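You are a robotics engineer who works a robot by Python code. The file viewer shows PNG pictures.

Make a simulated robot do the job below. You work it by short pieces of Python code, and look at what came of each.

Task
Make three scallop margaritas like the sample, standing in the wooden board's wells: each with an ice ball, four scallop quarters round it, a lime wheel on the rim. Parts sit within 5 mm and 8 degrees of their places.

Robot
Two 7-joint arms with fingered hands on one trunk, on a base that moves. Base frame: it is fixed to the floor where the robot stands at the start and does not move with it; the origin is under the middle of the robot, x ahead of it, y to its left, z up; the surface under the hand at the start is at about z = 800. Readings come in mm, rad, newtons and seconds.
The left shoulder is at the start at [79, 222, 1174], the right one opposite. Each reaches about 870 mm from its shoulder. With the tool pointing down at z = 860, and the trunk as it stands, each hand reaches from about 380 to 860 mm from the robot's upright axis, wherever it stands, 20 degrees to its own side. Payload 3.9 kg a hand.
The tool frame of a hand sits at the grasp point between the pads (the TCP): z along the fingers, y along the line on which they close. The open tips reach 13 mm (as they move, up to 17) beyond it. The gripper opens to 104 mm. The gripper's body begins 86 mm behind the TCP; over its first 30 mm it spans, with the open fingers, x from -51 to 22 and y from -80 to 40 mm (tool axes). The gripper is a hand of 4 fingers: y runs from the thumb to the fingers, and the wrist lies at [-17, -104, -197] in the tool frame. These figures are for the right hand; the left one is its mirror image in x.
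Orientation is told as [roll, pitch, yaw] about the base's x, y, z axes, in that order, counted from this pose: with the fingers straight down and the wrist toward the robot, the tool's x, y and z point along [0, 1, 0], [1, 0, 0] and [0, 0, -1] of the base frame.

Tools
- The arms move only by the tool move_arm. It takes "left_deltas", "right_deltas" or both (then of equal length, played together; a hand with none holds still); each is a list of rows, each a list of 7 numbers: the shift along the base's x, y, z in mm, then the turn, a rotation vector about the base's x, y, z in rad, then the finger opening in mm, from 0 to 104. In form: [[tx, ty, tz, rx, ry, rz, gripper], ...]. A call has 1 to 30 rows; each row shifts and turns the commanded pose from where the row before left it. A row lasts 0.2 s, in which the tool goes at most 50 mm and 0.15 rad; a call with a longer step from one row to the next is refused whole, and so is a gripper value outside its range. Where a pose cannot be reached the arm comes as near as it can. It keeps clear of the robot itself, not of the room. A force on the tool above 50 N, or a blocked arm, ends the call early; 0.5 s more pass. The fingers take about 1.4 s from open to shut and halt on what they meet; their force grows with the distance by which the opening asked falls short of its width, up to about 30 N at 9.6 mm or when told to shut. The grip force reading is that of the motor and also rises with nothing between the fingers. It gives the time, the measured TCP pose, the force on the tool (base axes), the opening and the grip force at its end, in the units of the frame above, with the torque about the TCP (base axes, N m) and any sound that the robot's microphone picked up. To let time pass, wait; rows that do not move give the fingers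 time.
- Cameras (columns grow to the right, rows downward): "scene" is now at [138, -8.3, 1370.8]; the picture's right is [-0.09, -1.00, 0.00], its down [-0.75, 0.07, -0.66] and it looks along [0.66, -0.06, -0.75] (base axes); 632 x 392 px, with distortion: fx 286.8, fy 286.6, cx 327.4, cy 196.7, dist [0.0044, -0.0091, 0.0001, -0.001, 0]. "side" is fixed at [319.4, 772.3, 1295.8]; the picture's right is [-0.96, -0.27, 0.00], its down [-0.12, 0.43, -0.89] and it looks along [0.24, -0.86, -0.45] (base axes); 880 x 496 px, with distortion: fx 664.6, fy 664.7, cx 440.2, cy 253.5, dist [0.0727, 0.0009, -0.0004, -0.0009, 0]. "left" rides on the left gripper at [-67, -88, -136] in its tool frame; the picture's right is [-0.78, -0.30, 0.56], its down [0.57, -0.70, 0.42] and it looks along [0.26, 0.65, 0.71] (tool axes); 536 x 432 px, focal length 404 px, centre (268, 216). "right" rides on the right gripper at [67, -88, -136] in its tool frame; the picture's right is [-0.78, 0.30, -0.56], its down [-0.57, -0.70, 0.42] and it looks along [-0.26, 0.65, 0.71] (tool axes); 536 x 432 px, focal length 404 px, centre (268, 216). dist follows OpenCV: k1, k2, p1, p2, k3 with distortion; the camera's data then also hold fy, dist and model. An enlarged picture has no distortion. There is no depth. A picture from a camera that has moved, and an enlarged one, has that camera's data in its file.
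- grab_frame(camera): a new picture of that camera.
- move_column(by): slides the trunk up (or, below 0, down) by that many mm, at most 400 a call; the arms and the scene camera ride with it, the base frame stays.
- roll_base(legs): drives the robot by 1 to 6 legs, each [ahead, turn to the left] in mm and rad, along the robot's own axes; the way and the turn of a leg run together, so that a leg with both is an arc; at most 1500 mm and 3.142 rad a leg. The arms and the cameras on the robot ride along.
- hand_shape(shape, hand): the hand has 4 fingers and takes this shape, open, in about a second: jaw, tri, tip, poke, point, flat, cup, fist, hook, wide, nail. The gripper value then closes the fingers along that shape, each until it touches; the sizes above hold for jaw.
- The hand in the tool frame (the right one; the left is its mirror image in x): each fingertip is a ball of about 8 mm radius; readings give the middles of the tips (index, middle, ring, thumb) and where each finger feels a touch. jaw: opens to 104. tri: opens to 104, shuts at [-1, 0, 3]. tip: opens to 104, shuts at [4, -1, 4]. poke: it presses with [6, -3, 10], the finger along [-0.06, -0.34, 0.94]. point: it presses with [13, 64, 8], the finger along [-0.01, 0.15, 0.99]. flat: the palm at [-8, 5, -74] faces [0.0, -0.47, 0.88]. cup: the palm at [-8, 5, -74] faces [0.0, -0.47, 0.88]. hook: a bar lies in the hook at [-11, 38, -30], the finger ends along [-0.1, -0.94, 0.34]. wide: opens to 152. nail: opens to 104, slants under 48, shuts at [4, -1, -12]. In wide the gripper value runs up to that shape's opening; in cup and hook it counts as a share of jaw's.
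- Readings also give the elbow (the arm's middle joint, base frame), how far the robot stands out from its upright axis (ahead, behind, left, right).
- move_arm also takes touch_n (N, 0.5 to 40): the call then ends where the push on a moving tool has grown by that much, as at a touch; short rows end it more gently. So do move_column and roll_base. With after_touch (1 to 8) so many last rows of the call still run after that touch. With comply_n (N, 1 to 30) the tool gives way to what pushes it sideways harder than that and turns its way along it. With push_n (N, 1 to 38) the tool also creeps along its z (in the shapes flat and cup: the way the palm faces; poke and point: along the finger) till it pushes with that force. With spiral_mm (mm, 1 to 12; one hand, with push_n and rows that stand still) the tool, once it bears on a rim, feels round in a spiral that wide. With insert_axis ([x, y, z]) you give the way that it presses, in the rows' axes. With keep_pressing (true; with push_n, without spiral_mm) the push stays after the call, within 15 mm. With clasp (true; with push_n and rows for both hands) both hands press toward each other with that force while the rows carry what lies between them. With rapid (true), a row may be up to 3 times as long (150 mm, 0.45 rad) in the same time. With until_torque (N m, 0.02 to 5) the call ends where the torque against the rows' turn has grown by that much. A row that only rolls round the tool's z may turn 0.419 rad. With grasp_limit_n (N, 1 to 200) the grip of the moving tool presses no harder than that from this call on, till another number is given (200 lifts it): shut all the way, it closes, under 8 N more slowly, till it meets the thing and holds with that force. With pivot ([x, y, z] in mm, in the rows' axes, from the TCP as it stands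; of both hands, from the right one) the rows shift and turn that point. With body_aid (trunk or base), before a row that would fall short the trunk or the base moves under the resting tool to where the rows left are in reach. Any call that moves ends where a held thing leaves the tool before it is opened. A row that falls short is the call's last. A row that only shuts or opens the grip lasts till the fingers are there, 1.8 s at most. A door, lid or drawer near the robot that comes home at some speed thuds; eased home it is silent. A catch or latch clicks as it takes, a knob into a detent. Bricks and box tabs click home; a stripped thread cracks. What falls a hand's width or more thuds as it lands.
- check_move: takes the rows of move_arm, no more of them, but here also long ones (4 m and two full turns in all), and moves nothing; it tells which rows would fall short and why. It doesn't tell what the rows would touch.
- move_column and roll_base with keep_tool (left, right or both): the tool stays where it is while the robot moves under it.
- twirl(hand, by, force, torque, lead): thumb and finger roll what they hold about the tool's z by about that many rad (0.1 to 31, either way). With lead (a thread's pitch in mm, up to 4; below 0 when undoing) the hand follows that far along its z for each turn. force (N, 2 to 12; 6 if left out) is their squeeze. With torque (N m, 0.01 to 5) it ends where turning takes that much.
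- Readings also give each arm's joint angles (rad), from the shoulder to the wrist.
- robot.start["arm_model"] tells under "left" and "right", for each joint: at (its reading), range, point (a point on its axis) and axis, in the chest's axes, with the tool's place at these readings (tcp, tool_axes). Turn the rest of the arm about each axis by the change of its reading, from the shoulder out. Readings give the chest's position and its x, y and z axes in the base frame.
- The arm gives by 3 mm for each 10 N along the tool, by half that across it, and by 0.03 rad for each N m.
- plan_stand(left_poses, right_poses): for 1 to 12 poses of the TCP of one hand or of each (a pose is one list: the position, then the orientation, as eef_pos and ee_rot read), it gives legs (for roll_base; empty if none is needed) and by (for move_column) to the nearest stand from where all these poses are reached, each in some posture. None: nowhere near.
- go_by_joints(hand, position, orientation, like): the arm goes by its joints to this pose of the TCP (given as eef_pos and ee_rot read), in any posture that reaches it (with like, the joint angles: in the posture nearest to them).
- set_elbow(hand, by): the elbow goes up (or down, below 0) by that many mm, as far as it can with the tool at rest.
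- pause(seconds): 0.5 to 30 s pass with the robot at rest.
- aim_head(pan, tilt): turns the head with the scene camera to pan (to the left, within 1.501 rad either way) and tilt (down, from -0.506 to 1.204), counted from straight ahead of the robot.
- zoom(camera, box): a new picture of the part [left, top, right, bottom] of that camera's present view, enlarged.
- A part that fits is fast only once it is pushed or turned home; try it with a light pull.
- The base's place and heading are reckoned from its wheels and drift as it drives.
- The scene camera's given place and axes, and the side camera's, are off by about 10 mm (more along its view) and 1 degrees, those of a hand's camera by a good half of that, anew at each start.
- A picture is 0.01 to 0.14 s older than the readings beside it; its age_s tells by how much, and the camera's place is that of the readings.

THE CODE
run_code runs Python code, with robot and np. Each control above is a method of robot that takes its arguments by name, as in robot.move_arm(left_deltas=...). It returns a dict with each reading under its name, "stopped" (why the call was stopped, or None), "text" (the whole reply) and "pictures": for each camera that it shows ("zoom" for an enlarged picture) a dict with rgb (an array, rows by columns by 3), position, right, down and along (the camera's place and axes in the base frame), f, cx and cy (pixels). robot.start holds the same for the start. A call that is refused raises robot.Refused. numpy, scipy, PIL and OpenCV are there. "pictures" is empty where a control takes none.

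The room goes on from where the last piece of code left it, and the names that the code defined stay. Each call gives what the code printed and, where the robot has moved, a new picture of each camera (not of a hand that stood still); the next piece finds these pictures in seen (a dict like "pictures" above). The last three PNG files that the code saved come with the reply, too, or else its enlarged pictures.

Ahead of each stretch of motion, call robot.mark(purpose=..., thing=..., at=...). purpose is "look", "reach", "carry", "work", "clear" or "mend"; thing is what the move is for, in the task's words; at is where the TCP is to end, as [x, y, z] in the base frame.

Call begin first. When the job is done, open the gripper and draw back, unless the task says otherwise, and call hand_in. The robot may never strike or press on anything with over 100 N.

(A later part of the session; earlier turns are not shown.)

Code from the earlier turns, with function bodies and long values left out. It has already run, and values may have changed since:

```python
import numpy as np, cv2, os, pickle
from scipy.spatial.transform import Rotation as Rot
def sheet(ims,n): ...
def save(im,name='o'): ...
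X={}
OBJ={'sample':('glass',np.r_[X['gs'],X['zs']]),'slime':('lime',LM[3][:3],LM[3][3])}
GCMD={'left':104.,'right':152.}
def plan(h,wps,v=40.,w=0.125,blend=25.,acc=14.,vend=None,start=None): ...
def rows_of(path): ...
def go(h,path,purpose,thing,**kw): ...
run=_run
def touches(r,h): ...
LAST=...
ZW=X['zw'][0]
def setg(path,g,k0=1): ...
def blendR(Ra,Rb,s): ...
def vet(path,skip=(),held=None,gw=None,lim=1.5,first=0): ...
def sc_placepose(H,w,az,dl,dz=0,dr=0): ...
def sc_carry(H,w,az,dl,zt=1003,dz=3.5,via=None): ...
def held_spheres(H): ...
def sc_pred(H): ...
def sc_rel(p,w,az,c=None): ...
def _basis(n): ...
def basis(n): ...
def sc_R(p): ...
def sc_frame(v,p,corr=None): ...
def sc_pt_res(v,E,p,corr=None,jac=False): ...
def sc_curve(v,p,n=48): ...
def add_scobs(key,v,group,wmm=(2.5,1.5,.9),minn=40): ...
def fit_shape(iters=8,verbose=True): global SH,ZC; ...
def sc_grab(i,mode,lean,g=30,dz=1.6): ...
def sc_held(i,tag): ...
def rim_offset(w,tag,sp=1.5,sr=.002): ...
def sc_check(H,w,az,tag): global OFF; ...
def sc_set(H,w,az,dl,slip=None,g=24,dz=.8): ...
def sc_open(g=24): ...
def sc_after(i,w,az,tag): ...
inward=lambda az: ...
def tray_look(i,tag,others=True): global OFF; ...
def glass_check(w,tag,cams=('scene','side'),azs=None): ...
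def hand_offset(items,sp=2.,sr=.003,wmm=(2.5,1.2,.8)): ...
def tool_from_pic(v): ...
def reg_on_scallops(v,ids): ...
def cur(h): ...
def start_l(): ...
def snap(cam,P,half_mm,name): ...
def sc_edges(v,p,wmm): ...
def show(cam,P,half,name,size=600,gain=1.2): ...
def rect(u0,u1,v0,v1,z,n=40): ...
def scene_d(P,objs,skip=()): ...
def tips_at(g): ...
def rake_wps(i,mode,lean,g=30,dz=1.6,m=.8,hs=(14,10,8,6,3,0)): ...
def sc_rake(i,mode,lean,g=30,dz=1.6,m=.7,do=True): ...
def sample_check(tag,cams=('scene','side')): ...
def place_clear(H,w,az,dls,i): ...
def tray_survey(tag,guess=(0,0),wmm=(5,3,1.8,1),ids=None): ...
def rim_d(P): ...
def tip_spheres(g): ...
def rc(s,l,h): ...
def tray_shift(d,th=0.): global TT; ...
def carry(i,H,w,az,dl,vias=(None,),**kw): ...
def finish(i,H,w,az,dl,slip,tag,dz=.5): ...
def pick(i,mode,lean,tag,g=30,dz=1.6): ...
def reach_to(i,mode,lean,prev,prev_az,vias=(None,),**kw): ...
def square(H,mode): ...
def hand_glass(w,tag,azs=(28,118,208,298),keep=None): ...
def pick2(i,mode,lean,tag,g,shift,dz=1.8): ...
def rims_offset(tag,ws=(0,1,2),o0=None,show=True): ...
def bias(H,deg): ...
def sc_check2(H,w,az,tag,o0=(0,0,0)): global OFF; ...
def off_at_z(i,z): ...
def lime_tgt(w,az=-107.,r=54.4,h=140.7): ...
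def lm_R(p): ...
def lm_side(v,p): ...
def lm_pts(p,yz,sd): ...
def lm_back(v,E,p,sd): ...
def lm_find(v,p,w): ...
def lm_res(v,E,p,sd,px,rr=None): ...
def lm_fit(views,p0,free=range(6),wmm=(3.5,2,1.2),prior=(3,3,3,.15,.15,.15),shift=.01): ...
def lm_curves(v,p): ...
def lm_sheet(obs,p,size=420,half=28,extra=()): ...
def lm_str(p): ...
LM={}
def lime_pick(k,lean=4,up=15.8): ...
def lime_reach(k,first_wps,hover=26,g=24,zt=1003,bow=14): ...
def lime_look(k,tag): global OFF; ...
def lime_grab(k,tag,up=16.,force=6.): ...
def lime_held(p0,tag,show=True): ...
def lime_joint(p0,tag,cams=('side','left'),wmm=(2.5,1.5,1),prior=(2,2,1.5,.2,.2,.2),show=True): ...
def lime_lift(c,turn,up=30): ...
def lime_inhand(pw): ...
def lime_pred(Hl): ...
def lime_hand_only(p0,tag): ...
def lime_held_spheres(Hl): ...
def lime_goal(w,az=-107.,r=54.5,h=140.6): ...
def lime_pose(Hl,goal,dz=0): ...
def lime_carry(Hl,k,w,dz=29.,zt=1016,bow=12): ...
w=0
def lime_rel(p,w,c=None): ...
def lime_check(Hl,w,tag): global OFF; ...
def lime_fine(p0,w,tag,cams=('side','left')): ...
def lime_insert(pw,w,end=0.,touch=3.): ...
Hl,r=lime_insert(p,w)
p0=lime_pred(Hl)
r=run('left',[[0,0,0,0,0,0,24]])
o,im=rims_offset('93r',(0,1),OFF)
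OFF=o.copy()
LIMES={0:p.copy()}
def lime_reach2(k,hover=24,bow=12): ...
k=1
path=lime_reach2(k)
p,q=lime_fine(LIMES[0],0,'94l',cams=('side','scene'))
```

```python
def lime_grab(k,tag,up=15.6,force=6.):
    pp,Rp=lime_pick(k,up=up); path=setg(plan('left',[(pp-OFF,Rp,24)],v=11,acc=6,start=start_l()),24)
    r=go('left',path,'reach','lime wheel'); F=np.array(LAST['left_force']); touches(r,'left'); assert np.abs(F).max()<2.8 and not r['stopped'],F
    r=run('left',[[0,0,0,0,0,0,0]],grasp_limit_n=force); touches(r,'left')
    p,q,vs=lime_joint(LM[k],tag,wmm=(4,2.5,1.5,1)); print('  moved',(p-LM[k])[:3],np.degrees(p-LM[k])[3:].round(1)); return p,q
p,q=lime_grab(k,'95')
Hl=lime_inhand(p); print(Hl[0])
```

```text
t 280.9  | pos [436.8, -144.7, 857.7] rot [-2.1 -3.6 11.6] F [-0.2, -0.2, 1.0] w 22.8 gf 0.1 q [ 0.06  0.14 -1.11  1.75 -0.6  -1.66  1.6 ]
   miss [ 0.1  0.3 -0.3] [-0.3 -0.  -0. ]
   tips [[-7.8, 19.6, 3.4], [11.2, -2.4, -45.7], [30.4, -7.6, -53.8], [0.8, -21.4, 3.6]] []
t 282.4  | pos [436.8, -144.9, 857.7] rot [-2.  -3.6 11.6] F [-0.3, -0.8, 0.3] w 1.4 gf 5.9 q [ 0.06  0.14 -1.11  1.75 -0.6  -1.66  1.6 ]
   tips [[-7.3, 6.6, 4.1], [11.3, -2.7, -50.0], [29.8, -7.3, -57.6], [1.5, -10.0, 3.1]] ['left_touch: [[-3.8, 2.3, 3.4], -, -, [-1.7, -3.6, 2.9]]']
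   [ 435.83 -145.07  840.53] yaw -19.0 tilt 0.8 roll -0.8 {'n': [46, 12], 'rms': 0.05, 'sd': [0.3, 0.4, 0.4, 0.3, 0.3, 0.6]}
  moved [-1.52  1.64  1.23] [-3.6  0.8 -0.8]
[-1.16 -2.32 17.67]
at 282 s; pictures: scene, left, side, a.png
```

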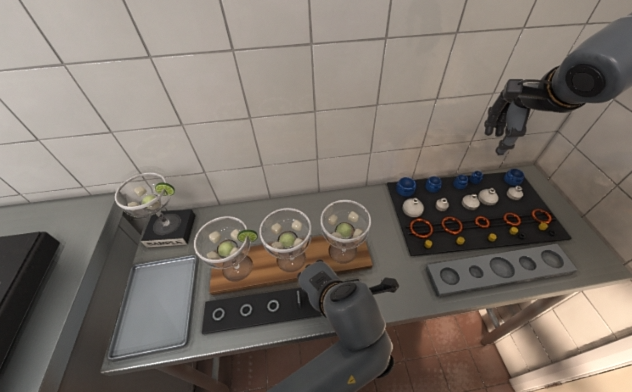

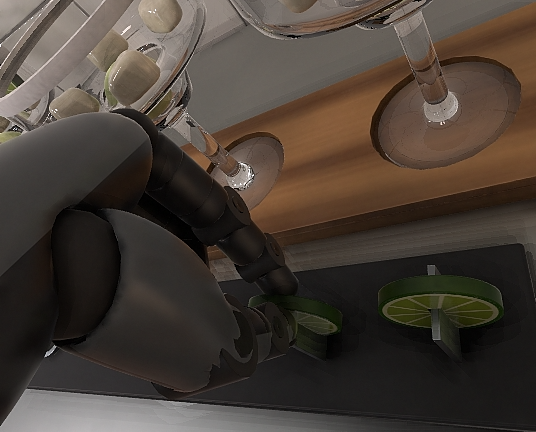

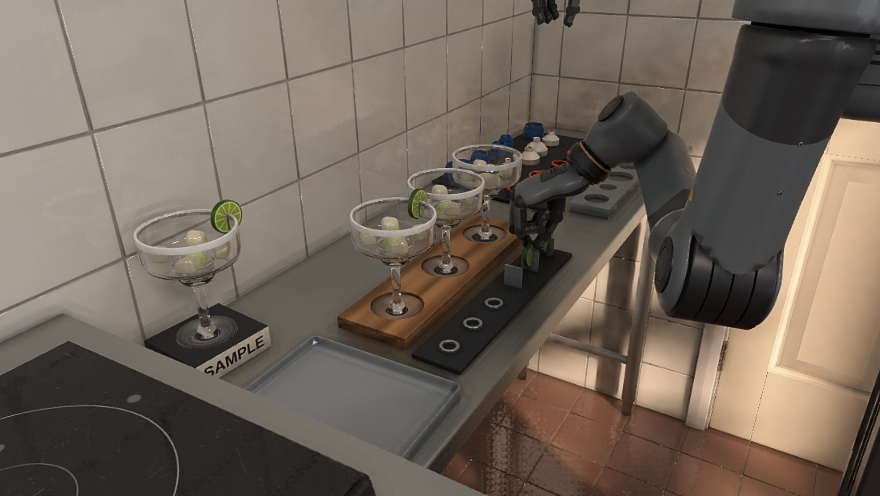

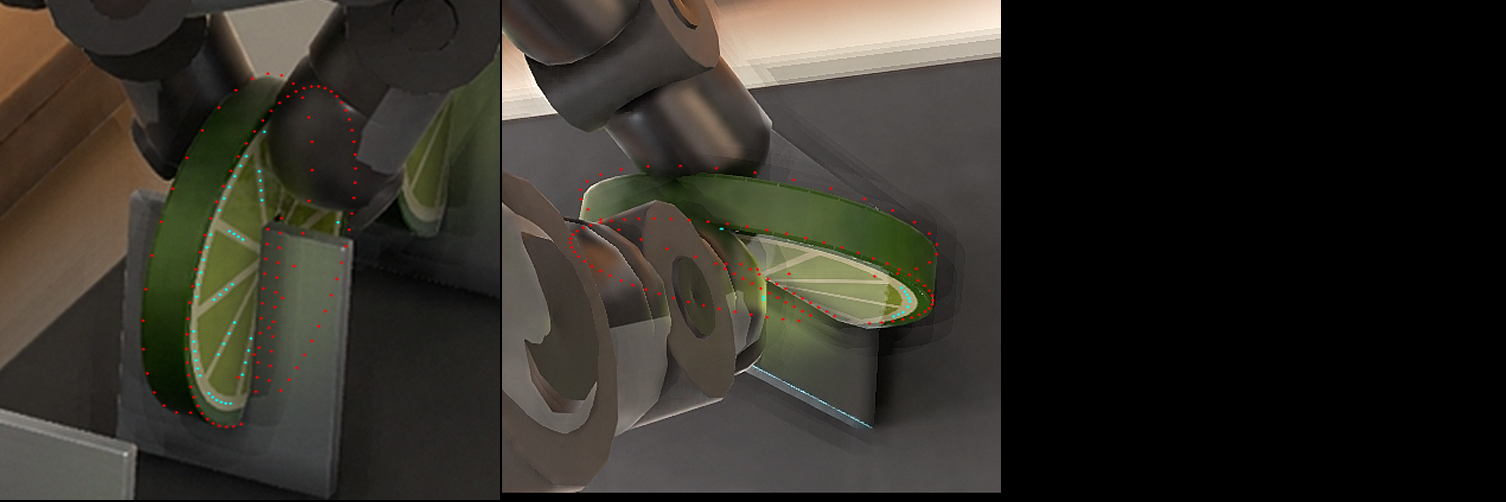

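```python
src=open('lib13.py').read().replace('(pale[i-k]<.62)','(pale[i-k]<.8)&(pale[i]>np.maximum(pale[i-k],pale[i+k])+.04)').replace('if sc.max()<.22','if sc.max()<.12').replace('(pale[i+k]<.8)','(pale[i+k]<.86)')
open('lib13.py','w').write(src); exec(src)
YB=-3.
def lime_goal(w,az=-107.,r=54.6,h=140.5,yb=0): return np.r_[X['g%db'%w]+r*np.array([np.cos(np.radians(az)),np.sin(np.radians(az))]),ZW+h,np.radians(az+90+yb),0,0]
def lime_carry(Hl,k,w,dz=29.5,zt=1016,bow=10):
    p,R=start_l(); pp,Rp=lime_pose(Hl,lime_goal(w,yb=YB),dz); pp=pp-[0,.8,0]; n=lm_R(LM[k])[:,0]; s=p[:2]-n[:2]*bow
    wps=[(p+[0,0,42],R,0),(np.r_[s,p[2]+80],R,0),(np.r_[s,zt-30],R,0),(np.r_[s+(pp[:2]-s)*.2,zt],blendR(R,Rp,.25),0),(np.r_[pp[:2]+(s-pp[:2])*.1,zt+2],blendR(R,Rp,.9),0),(pp,Rp,0)]
    GCMD['left']=0.; return [(a_,b_,0.) for a_,b_,_ in plan('left',wps,v=40,w=.14,acc=6,blend=20,vend=6,start=(p,R))]
w=1
path=lime_carry(Hl,k,w); vet(path,['lime1'],lime_held_spheres(Hl),gw=4); print(np.array(rows_of(path))[:5,:3].round(1))
go('left',path,'carry','lime wheel')
p0,out=lime_check(Hl,w,'96')
p,q=lime_fine(out.get('side',p0),w,'96f')
```

```text
rows 14 [(3.8, 'g1', 'held', 13), (11.2, 'slate', 'held', 0), (14.2, 'g2', 'held', 13), (18.1, 'lime2', 'held', 0), (19.2, 'table', 'held', 0)] every row is in reach
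[[ 0.   0.   3.7]
 [ 0.   0.   9. ]
 [ 0.   0.  14.3]
 [-1.3  0.4 19.4]
 [-5.9  1.6 24.1]]
t 285.8  | pos [547.9, -161.9, 1001.2] rot [-0.6 -3.2 10.6] F [1.0, -0.6, -0.1] w 1.4 gf 5.8 q [ 0.37 -0.01 -0.8   1.79 -0.45 -1.85  1.22]
   miss [-0.   0.7  0.2] [0.2 0.2 0. ]
  rims offset [ 0.22 -0.96  0.45] 267 332 [(1, 19), (1, 55), (1, 9), (1, 40), (0, 44), (0, 34), (0, 8), (0, 7), (2, 63), (2, 19), (2, 34)]
  pred  r 55.50 (mouth 55.45) az -106.6 over rim 25.34 yaw-radial -3.4 tilt -0.2 roll 0.1
  in hand [-1.02 -2.34 17.62] {'n': [4], 'rms': 0.015, 'sd': [1.2, 1.5, 2.0, 3.0, 1.3, 8.4]}
  hand  r 55.39 (mouth 55.38) az -106.6 over rim 25.39 yaw-radial -1.4 tilt -0.8 roll 0.0
  side  r 55.35 (mouth 55.55) az -106.7 over rim 24.61 yaw-radial -0.1 tilt 0.1 roll -0.6 {'n': [32], 'rms': 0.034, 'sd': [0.3, 0.9, 0.4, 0.6, 0.5, 0.9]}
  scene r 55.47 (mouth 55.36) az -107.2 over rim 25.30 yaw-radial 0.5 tilt 0.0 roll 0.3 {'n': [61], 'rms': 0.031, 'sd': [0.5, 0.2, 0.7, 0.3, 0.3, 0.4]}
  rim in side [-0.07  0.   -0.04] 167 174
   r 54.95 (mouth 55.15) az -106.9 over rim 24.88 yaw-radial 0.1 tilt 0.0 roll -0.6 {'n': [33, 1], 'rms': 0.041, 'sd': [0.2, 0.6, 0.3, 0.5, 0.4, 0.8]}
at 286 s; pictures: scene, left, side, b.png, a.png
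```

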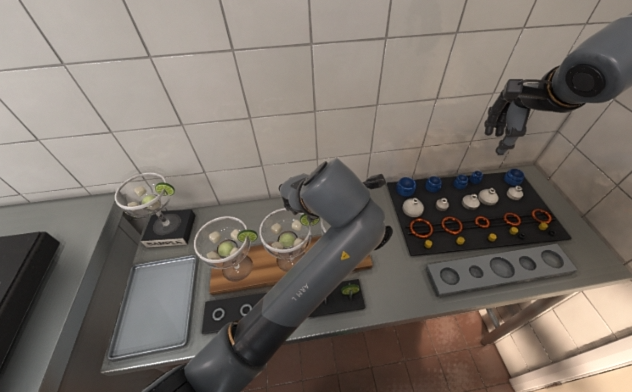

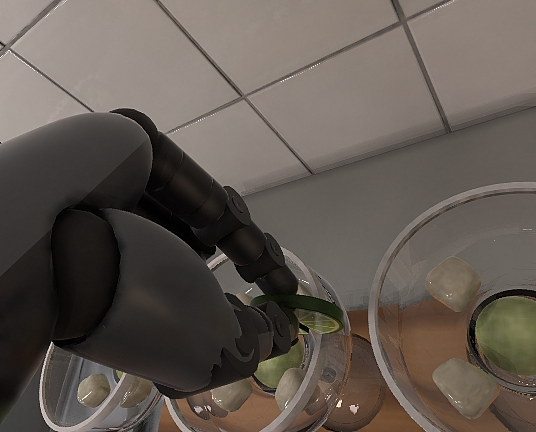

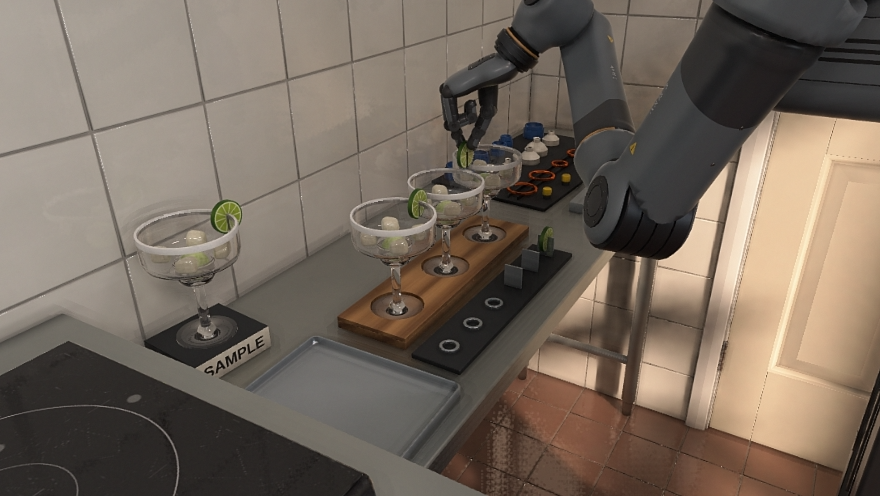

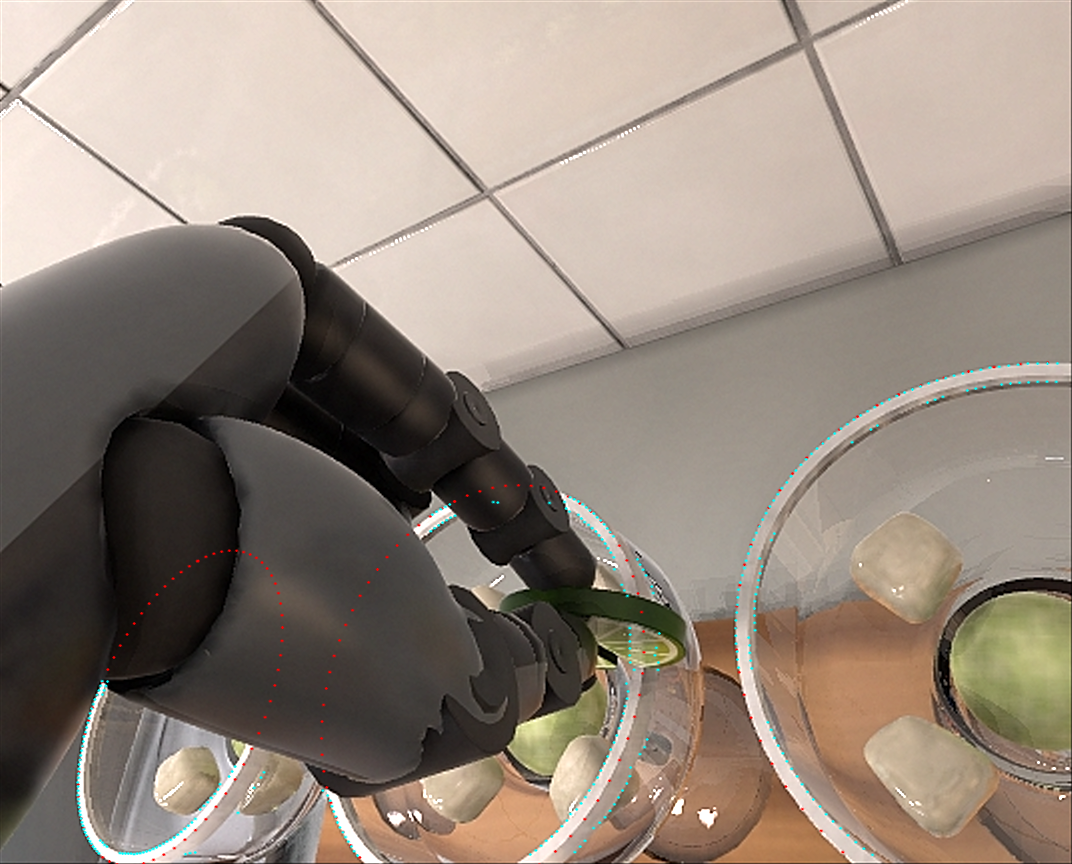

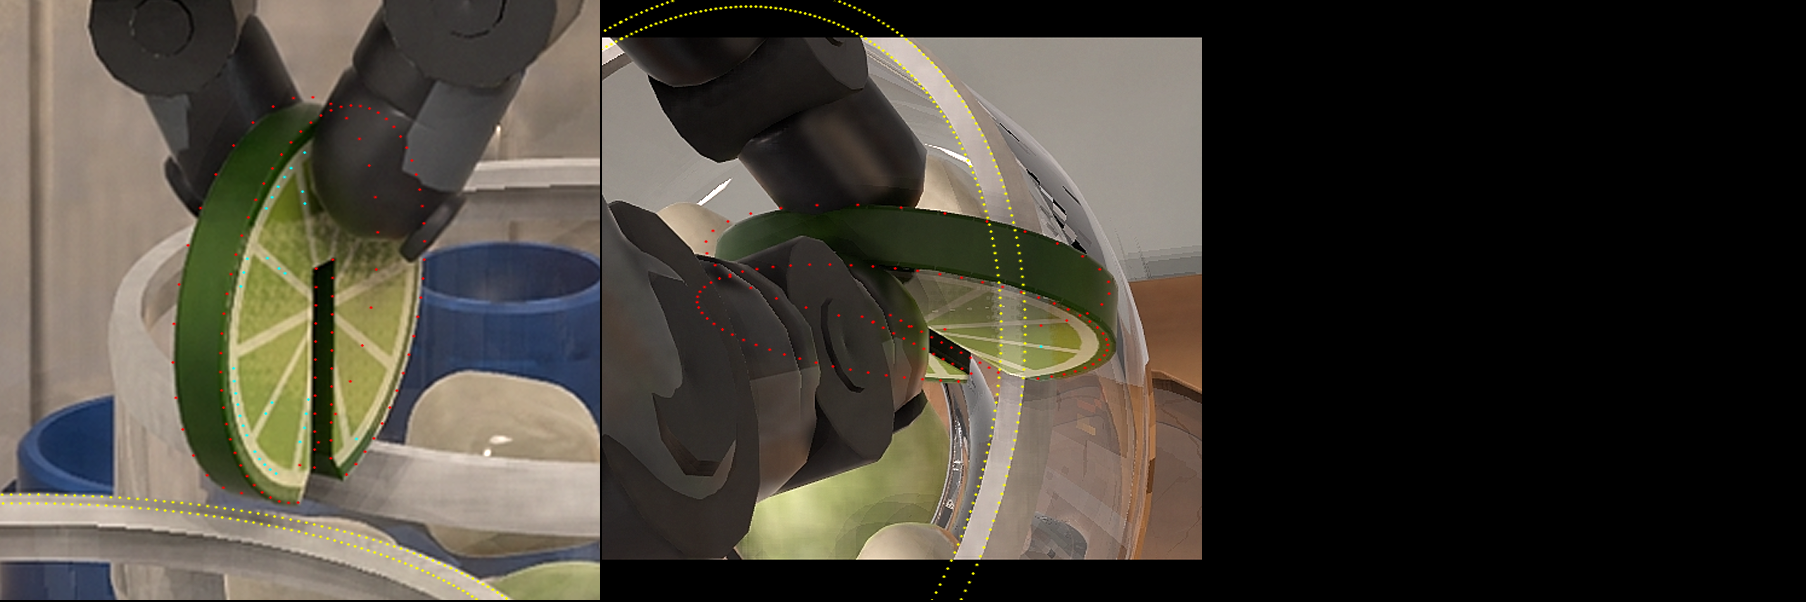

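```python
p,q=lime_fine(out['scene'],w,'96g',cams=('side','scene'))
assert min(q['n'])>20
def lime_insert(pw,w,end=0.,touch=3.,yb=YB,r_=54.6):
    Hl=lime_inhand(pw); p,R=cur('left'); g=lime_goal(w,yb=yb,r=r_); pp,Rp=lime_pose(Hl,g,end); pp=pp-OFF; top=p[2]-pp[2]; print('  step',pp-p)
    rv=Rot.from_matrix(Rp@R.T).as_rotvec(); d=pp-p
    rows=[np.r_[d[:2]*.6,-1.2,rv*.6,0],np.r_[d[:2]*.4,-2,rv*.4,0]]; rest=top-3.2; tail=[2.2,1.4,.8]; n=int(np.ceil((rest-sum(tail))/4.2))
    rows+=[np.r_[0,0,-(rest-sum(tail))/n,0,0,0,0]]*n+[np.r_[0,0,-t,0,0,0,0] for t in tail]
    robot.mark(purpose='carry',thing='lime wheel',at=[float(x) for x in pp])
    r=run('left',[[float(x) for x in row] for row in rows],touch_n=touch); touches(r,'left'); return Hl,r
Hl,r=lime_insert(p,w,end=.2)
p0=lime_pred(Hl); print('pred',lime_rel(p0,w))
p,q=lime_fine(p0,w,'97',cams=('side','scene'))
```

```text
rim in side [-0.06  0.   -0.04] 167 174
  rim in scene [ 0.15 -0.18  0.  ] 144 148
   r 55.29 (mouth 55.22) az -106.7 over rim 24.49 yaw-radial -0.1 tilt -0.2 roll 0.2 {'n': [31, 61], 'rms': 0.042, 'sd': [0.2, 0.2, 0.2, 0.3, 0.2, 0.3]}
  step [ -0.02   0.76 -29.1 ]
t 288.3  | pos [547.2, -161.2, 972.2] rot [-1.1 -3.3  7.7] F [0.4, 0.3, -0.5] w 1.4 gf 5.4 q [ 0.31  0.03 -0.82  1.78 -0.44 -1.75  1.23]
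   tips [[-7.3, 6.6, 4.1], [10.6, -2.4, -57.0], [29.8, -5.2, -63.2], [-0.4, -10.2, 2.6]] ['left_touch: [[-5.3, 2.2, 4.3], -, -, [-3.3, -4.0, 3.4]]']
pred r 54.75 (mouth 54.79) az -106.4 over rim -4.42 yaw-radial -3.4 tilt 0.2 roll -0.1
  rim in side [-0.06  0.   -0.05] 161 168
  rim in scene [ 0.21 -0.17  0.  ] 131 135
   r 54.51 (mouth 54.58) az -106.9 over rim -4.40 yaw-radial -2.5 tilt 0.0 roll -0.2 {'n': [16, 32], 'rms': 0.034, 'sd': [0.2, 0.2, 0.2, 0.5, 0.4, 0.5]}
at 288 s; pictures: scene, left, side, a.png
```

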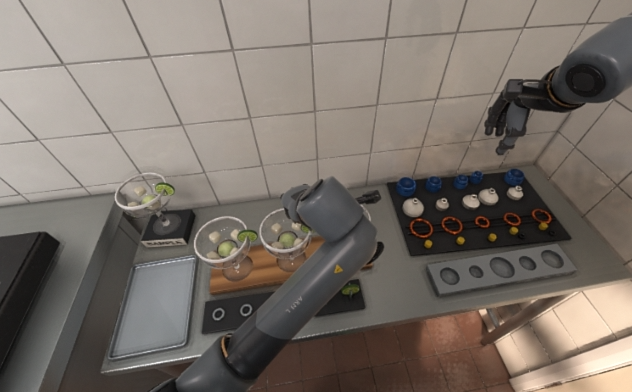

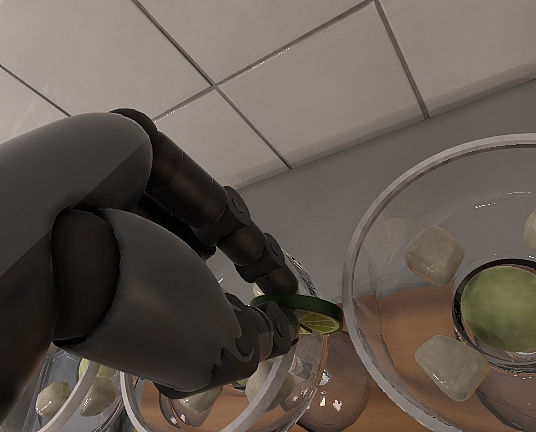

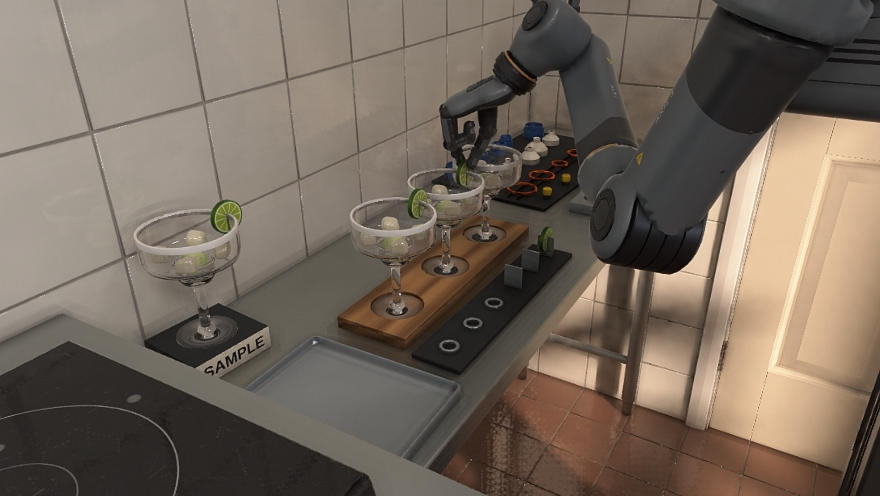

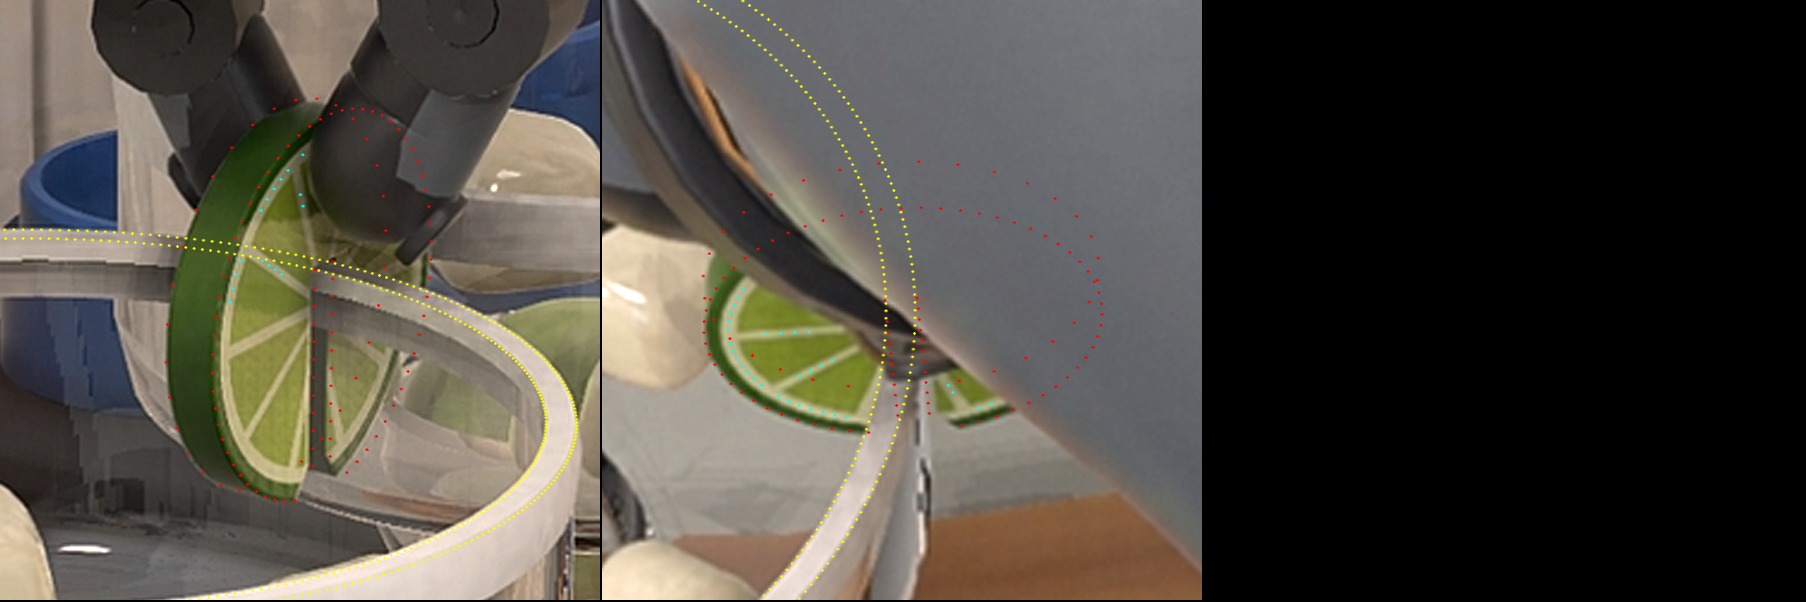

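```python
robot.mark(purpose='clear',thing='lime wheel',at=[float(x) for x in cur('left')[0]+[0,0,35]])
r=run('left',[[0,0,0,0,0,0,24]]); touches(r,'left')
o,im=rims_offset('98r',(1,2,0),OFF); OFF=o.copy()
p,q=lime_fine(lime_goal(1),w,'98',cams=('side','left','scene'))
```

```text
t 289.8  | pos [547.3, -161.2, 972.3] rot [-1.1 -3.3  7.7] F [-0.2, -0.1, -0.5] w 22.9 gf 0.0 q [ 0.31  0.03 -0.82  1.78 -0.44 -1.75  1.23]
   tips [[-8.4, 19.0, 3.8], [11.7, -4.1, -46.4], [30.4, -7.1, -54.0], [1.2, -20.3, 3.7]] []
  rims offset [-0.33 -0.31  0.52] 181 208 [(1, 17), (1, 23), (1, 14), (2, 58), (2, 25), (2, 41), (2, 9), (0, 21)]
  rim in side [-0.05  0.   -0.05] 164 167
  rim in scene [ 0.17 -0.16  0.  ] 127 136
   r 54.48 (mouth 54.49) az -107.5 over rim -5.04 yaw-radial 3.1 tilt -0.1 roll -0.0 {'n': [19, 40, 29], 'rms': 0.038, 'sd': [0.1, 0.1, 0.1, 0.2, 0.3, 0.4]}
at 290 s; pictures: scene, left, side, a.png
```

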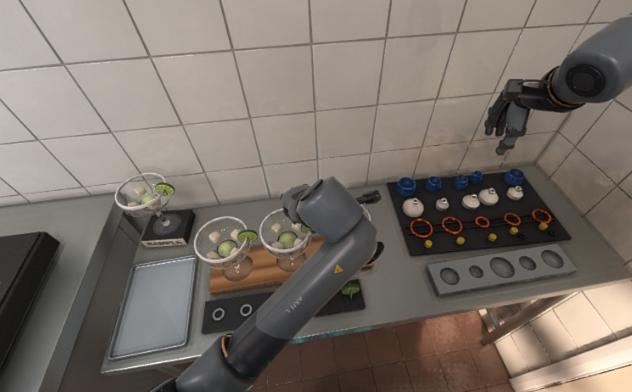

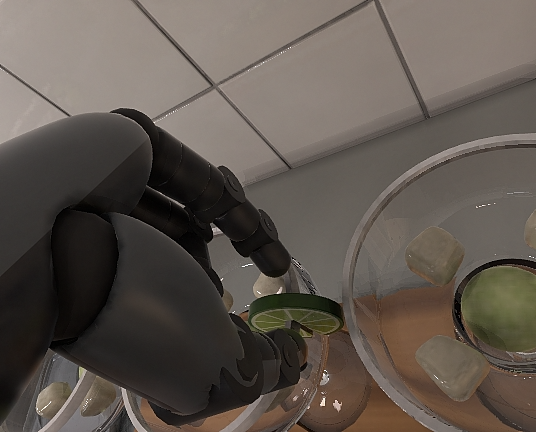

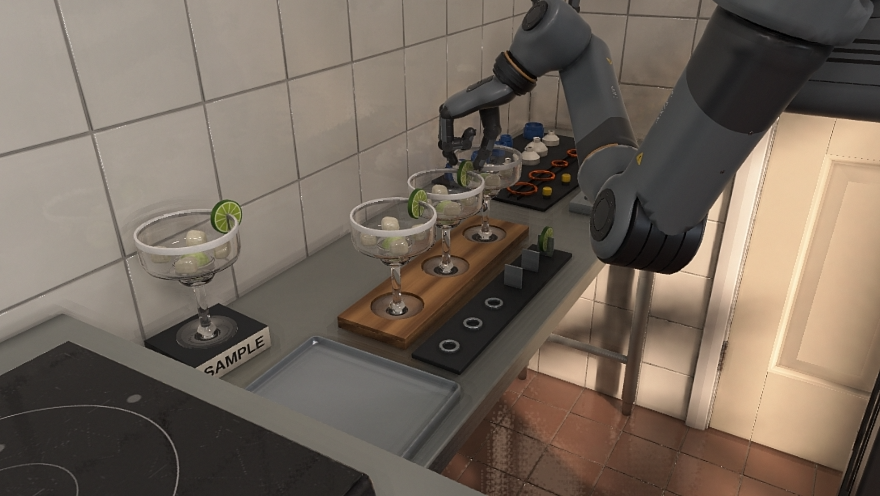

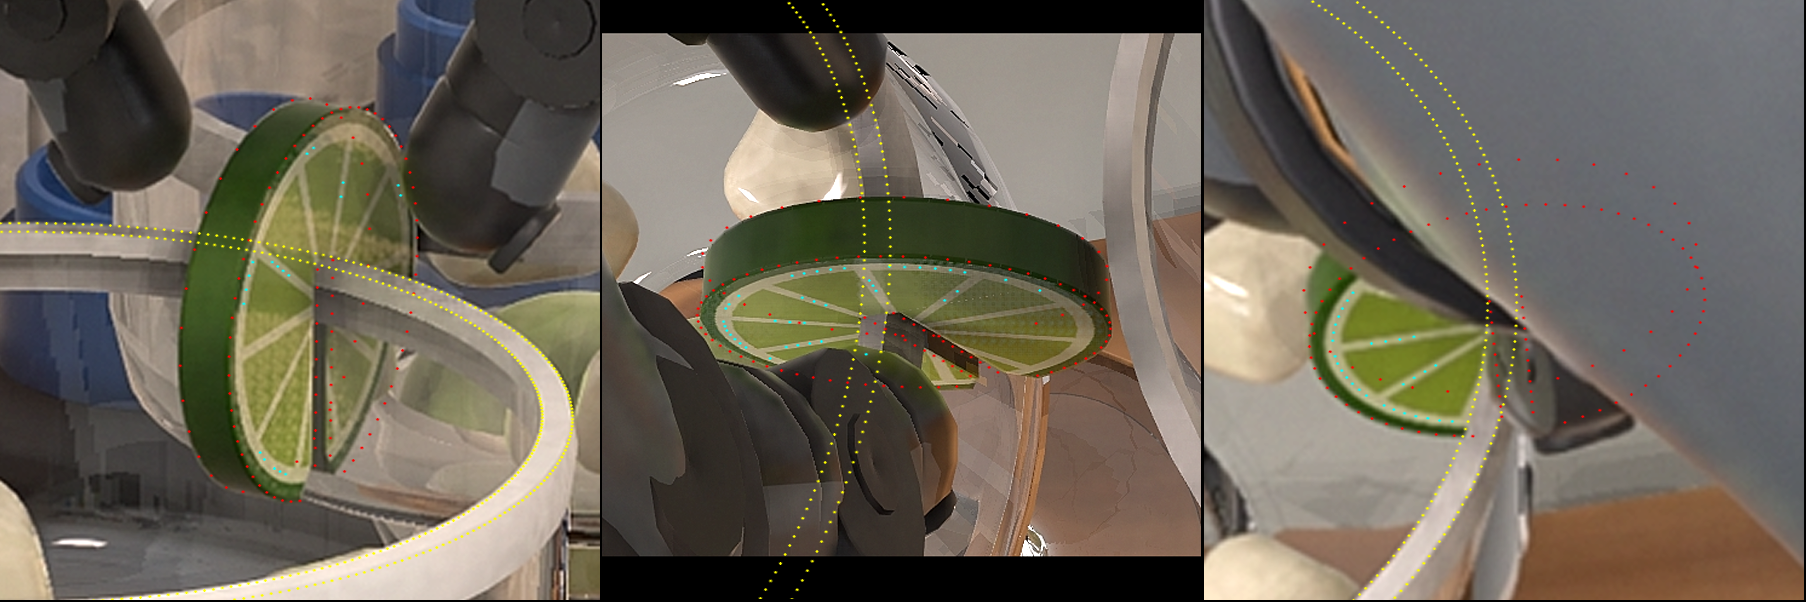

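```python
LIMES[1]=p.copy(); OBJ['lime1']=('lime',p[:3].copy(),p[3])
KV2={}
ims=hand_glass(2,'98',azs=(28,118),keep=KV2); save(sheet(ims,2),'b')
k=2; LSK=28.
path=lime_reach2(k); vet(path,[],first=1,gw=22)
go('left',path,'reach','lime wheel')
p,q=lime_fine(LIMES[1],1,'99l',cams=('side','scene')); LIMES[1]=p
d=lime_look(k,'99')
```

```text
rim offset [-0.34 -0.25  0.62] 83 83
   az 28 radial 33.4 tangential 0.6 h 114.5 heading err 1.9 (71, [87])
      free tilt 2.3 [1.4 5.3] (79, [87])
   az 118 radial 33.8 tangential -0.5 h 114.5 heading err 1.0 (81, [88])
      free tilt -0.0 [ 0.1 -3.9] (82, [87])
  rows 11 [(7.3, 'lime1', 'thumb', 1), (14.8, 'g1', 'thumb', 1), (16.1, 'lime2', 'thumb', 10), (18.6, 'g2', 'index', 9), (37.7, 's0', 'index', 10)] every row is in reach
t 292.5  | pos [420.6, -201.2, 883.1] rot [-2.  -3.7 12.2] F [0.3, 0.8, -0.5] w 23.0 gf 0.1 q [ 0.24  0.02 -1.21  1.65 -0.49 -1.8   1.69]
   miss [-0.2 -0.5 -0.1] [-0.1 -0.2 -0.4]
  rim in side [-0.05  0.   -0.05] 168 171
  rim in scene [ 0.18 -0.18  0.  ] 177 179
   r 54.50 (mouth 54.51) az -107.4 over rim -4.94 yaw-radial 3.0 tilt 0.1 roll -0.0 {'n': [30, 97], 'rms': 0.048, 'sd': [0.1, 0.2, 0.2, 0.1, 0.1, 0.2]}
  hand offset [ 1.09  1.42 -0.07] [-0.2  0.2 -0.2] {'n': [74], 'rms': 0.025, 'sd': [0.3, 0.3, 0.8, 0.2, 0.2, 0.5]}
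   side [-0.02  0.   -0.13] [52]
   scene [0. 0. 0.] [0]
at 292 s; pictures: scene, left, side, b.png, a.png
```

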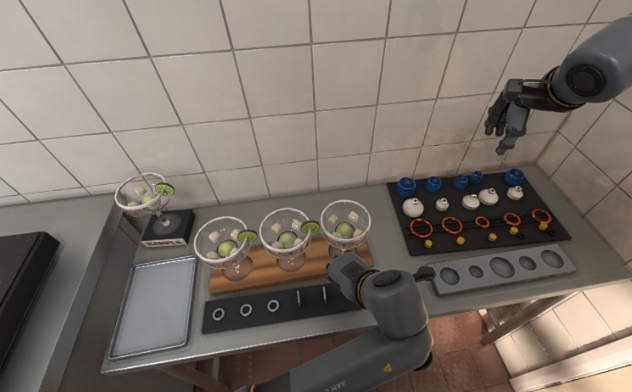

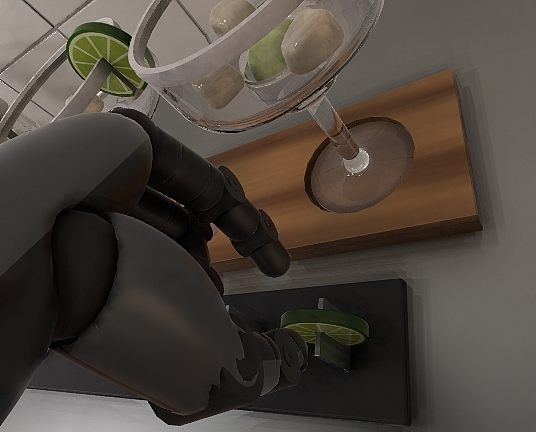

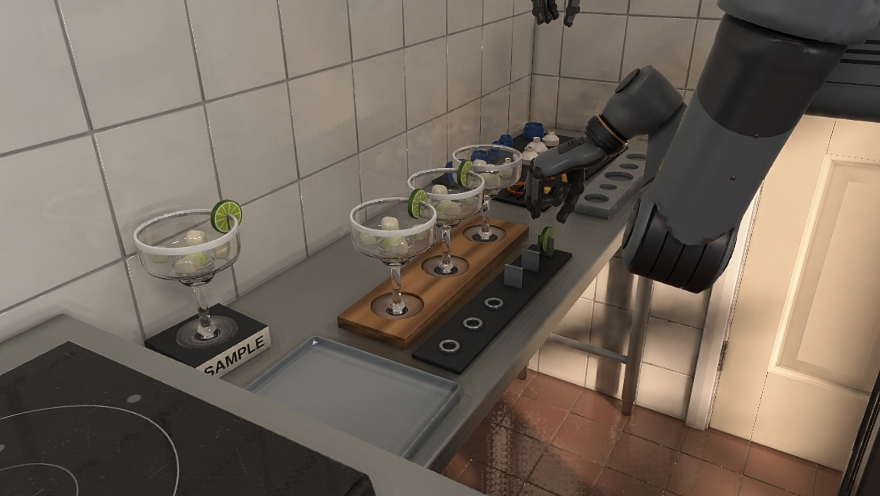

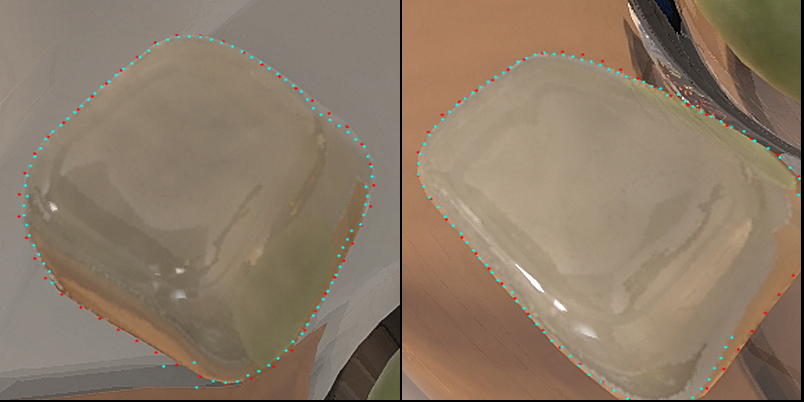

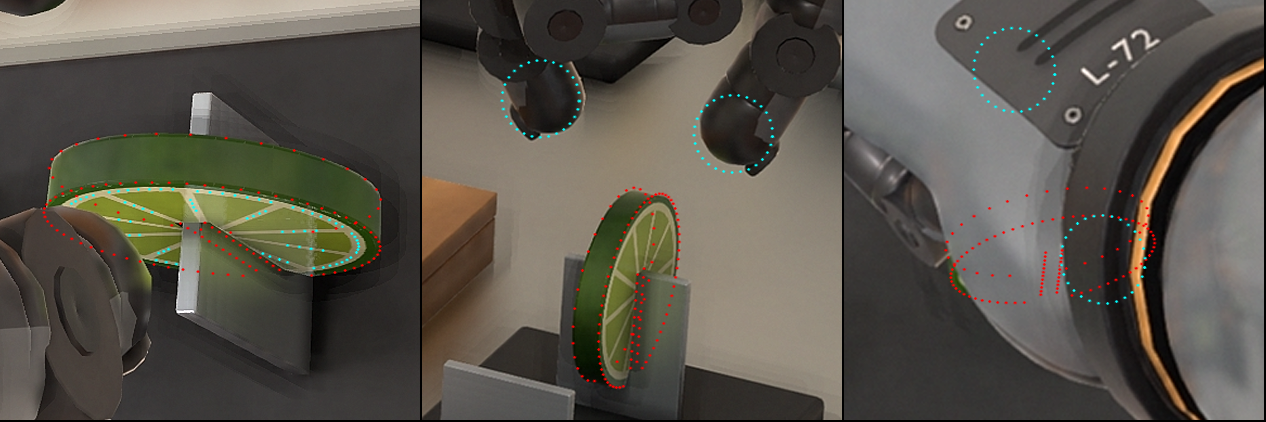

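```python
p,q=lime_grab(k,'100')
Hl=lime_inhand(p); print(Hl[0])
dd=p-LM[k]; assert np.abs(dd[:3]).max()<3 and np.abs(np.degrees(dd[3:])).max()<7 and q['n'][0]>20
import shutil; shutil.copy('a.png','c.png')
YB=-5.; w=2
path=lime_carry(Hl,k,w); vet(path,['lime2'],lime_held_spheres(Hl),gw=4)
go('left',path,'carry','lime wheel')
p0,out=lime_check(Hl,w,'101')
```

```text
t 293.7  | pos [418.9, -201.7, 857.6] rot [-1.6 -3.3 12.5] F [0.9, -1.0, 0.0] w 23.0 gf 0.0 q [ 0.22  0.02 -1.22  1.58 -0.49 -1.75  1.73]
   miss [-0.2  0.4 -0.1] [ 0.2  0.3 -0. ]
   tips [[-8.4, 19.0, 3.8], [11.0, -2.4, -46.4], [30.4, -7.1, -54.0], [1.2, -20.3, 3.7]] []
t 295.2  | pos [418.9, -201.9, 857.6] rot [-1.6 -3.3 12.5] F [-0.5, -0.1, 0.3] w 4.1 gf 6.0 q [ 0.22  0.01 -1.22  1.58 -0.49 -1.75  1.73]
   tips [[-7.7, 4.8, 4.2], [11.9, -3.4, -50.0], [30.4, -6.7, -58.9], [0.3, -10.6, 1.8]] ['left_touch: [[-4.4, 0.1, 3.2], -, -, [-1.7, -4.9, 1.5]]']
   [ 420.68 -205.68  838.78] yaw -17.8 tilt 14.8 roll -27.6 {'n': [2, 9], 'rms': 0.14, 'sd': [0.9, 1.1, 1.4, 5.4, 5.5, 6.2]}
  moved [-0.72 -1.18 -0.48] [ -2.3  14.7 -27.5]
[-3.89 -2.15 19.73]
Traceback (most recent call last):
  File "code171", line 3, in <module>
    dd=p-LM[k]; assert np.abs(dd[:3]).max()<3 and np.abs(np.degrees(dd[3:])).max()<7 and q['n'][0]>20
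                       ^^^^^^^^^^^^^^^^^^^^^^^^^^^^^^^^^^^^^^^^^^^^^^^^^^^^^^^^^^^^^^^^^^^^^^^^^^^^^^
AssertionError
at 295 s; pictures: scene, left, side, a.png
```

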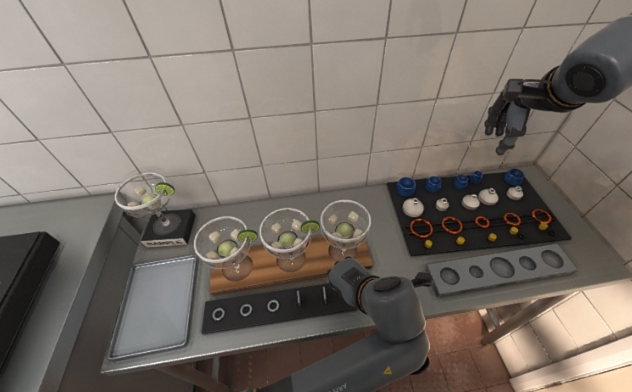

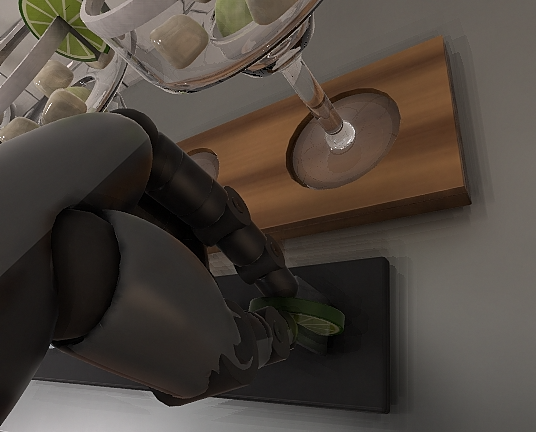

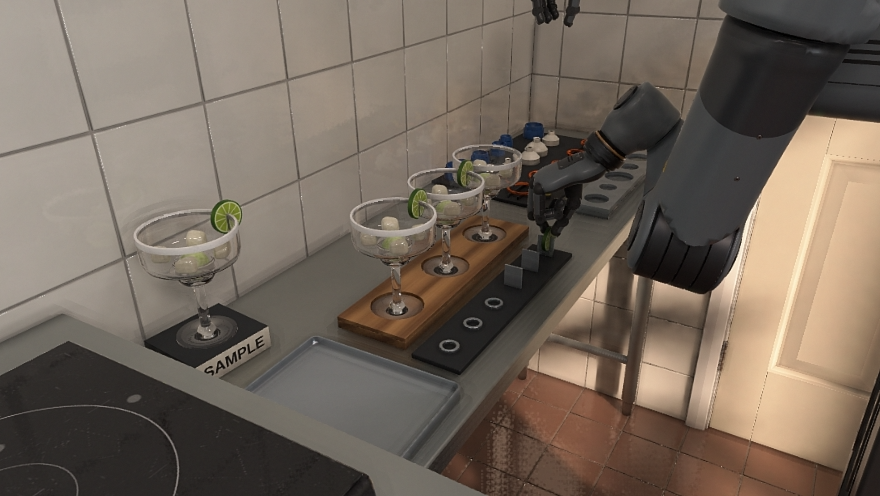

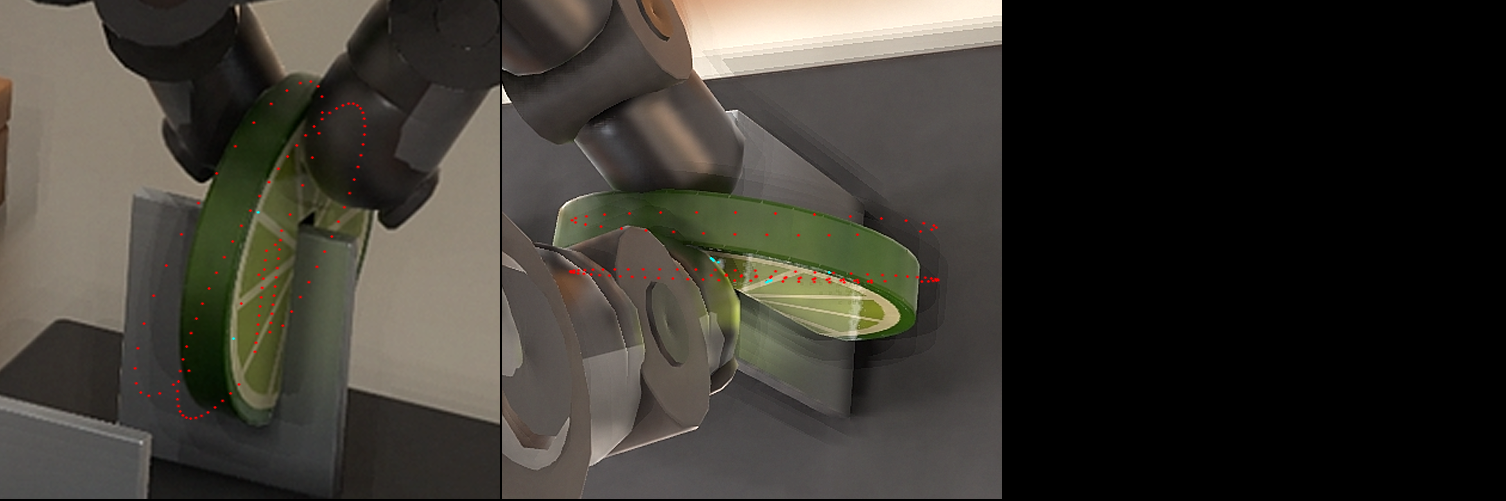

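```python
best=None
vs=[]
for cam in ('side','left'):
    v=snap(cam,LM[k][:3]+[-3,1,1]-(OFF if cam=='left' else 0),30,cam[:2]+'100b')
    if cam=='left': v['position']=np.array(v['position'])+OFF
    vs.append(v)
for dn,ti in ((-4,3),(-5,3),(-4,0),(-3,3),(-5,5)):
    p0=LM[k]+np.r_[lm_R(LM[k])[:,0]*dn+[0,0,1.5],np.radians([-4,ti,0])]
    p,q,obs=lm_fit(vs,p0,wmm=(2.5,1.5,1),prior=(2,2,1.5,.08,.08,.03),shift=.4); print(dn,ti,lm_str(p),q)
    if best is None or sum(q['n'])>sum(best[1]['n']): best=(p,q,obs)
p,q,obs=best; save(sheet(lm_sheet(obs,p,500,30),3),'a'); print((p-LM[k])[:3],lime_inhand(p)[0])
```

```text
-4 3 [ 417.59 -203.74  841.05] yaw -17.3 tilt 1.6 roll 0.4 {'n': [33, 20], 'rms': 0.053, 'sd': [0.3, 0.4, 0.4, 0.4, 0.3, 0.6]}
-5 3 [ 416.84 -202.38  841.51] yaw -17.7 tilt 1.7 roll 0.2 {'n': [38, 5], 'rms': 0.067, 'sd': [0.3, 0.4, 0.4, 0.5, 0.4, 0.9]}
-4 0 [ 417.59 -203.74  841.03] yaw -17.3 tilt 1.6 roll 0.4 {'n': [32, 19], 'rms': 0.055, 'sd': [0.3, 0.4, 0.4, 0.5, 0.3, 0.6]}
-3 3 [ 417.61 -203.75  841.04] yaw -17.3 tilt 1.6 roll 0.4 {'n': [31, 19], 'rms': 0.055, 'sd': [0.3, 0.4, 0.4, 0.5, 0.3, 0.6]}
-5 5 [ 417.01 -202.38  841.62] yaw -17.6 tilt 1.8 roll -0.0 {'n': [38, 7], 'rms': 0.087, 'sd': [0.3, 0.4, 0.4, 0.5, 0.4, 0.9]}
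[-3.81  0.76  1.78] [-1.4  -4.61 17.25]
at 295 s; pictures: a.png
```

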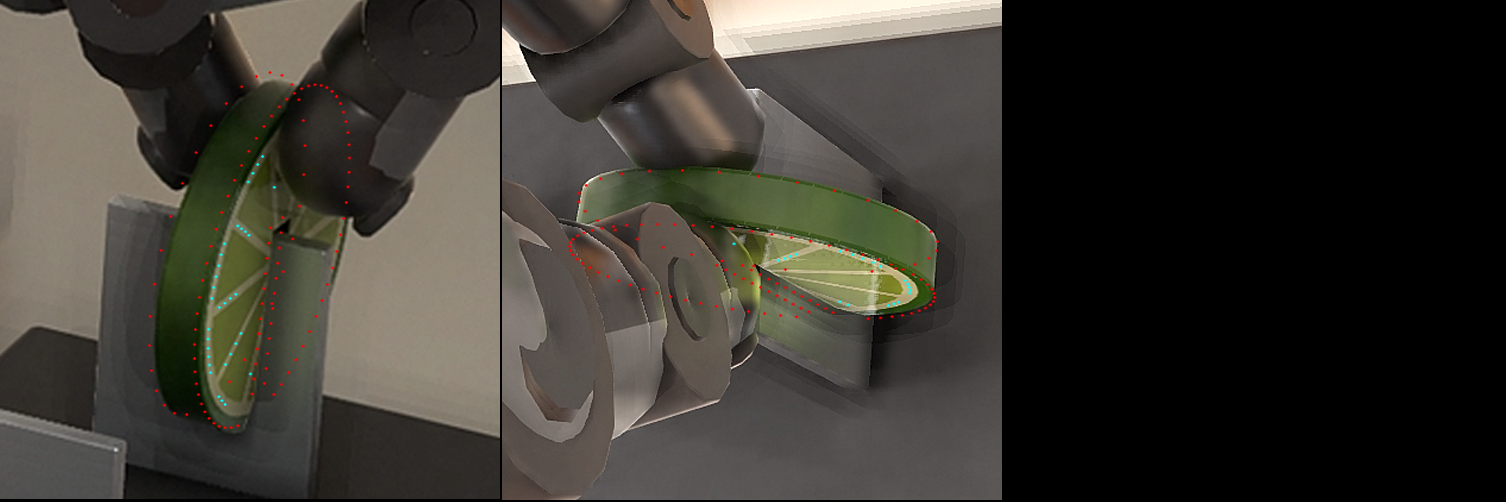

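```python
Hl=lime_inhand(p); YB=-5.; w=2
path=lime_carry(Hl,k,w); vet(path,['lime2'],lime_held_spheres(Hl),gw=4)
go('left',path,'carry','lime wheel')
p0,out=lime_check(Hl,w,'101')
```

```text
rows 14 [(3.8, 'g2', 'held', 13), (12.4, 'slate', 'held', 0), (20.4, 'g2', 'index', 2), (20.4, 'table', 'held', 0), (36.1, 's5', 'held', 13)] every row is in reach
t 300.0  | pos [518.3, -292.4, 1000.8] rot [-1.4 -1.8  8.1] F [0.6, 0.2, 0.4] w 4.1 gf 5.8 q [ 1.58  0.24 -1.69  1.64  0.97 -1.56  2.29]
   miss [ 0.2  0.2 -0.5] [-0.2 -0.1  0.4]
  rims offset [ 0.51 -0.36  0.27] 123 159 [(2, 16), (2, 33), (2, 7), (2, 36), (1, 29), (1, 19), (1, 12), (1, 7)]
  pred  r 55.41 (mouth 55.47) az -106.0 over rim 24.52 yaw-radial -5.7 tilt 0.2 roll -0.2
  in hand [-1.4  -4.61 17.25] {'n': [0], 'rms': None, 'sd': [2.0, 2.0, 2.0, 8.6, 8.6, 8.6]}
  hand  r 55.41 (mouth 55.47) az -106.0 over rim 24.52 yaw-radial -5.7 tilt 0.2 roll -0.2
at 300 s; pictures: scene, left, side, b.png, a.png
```

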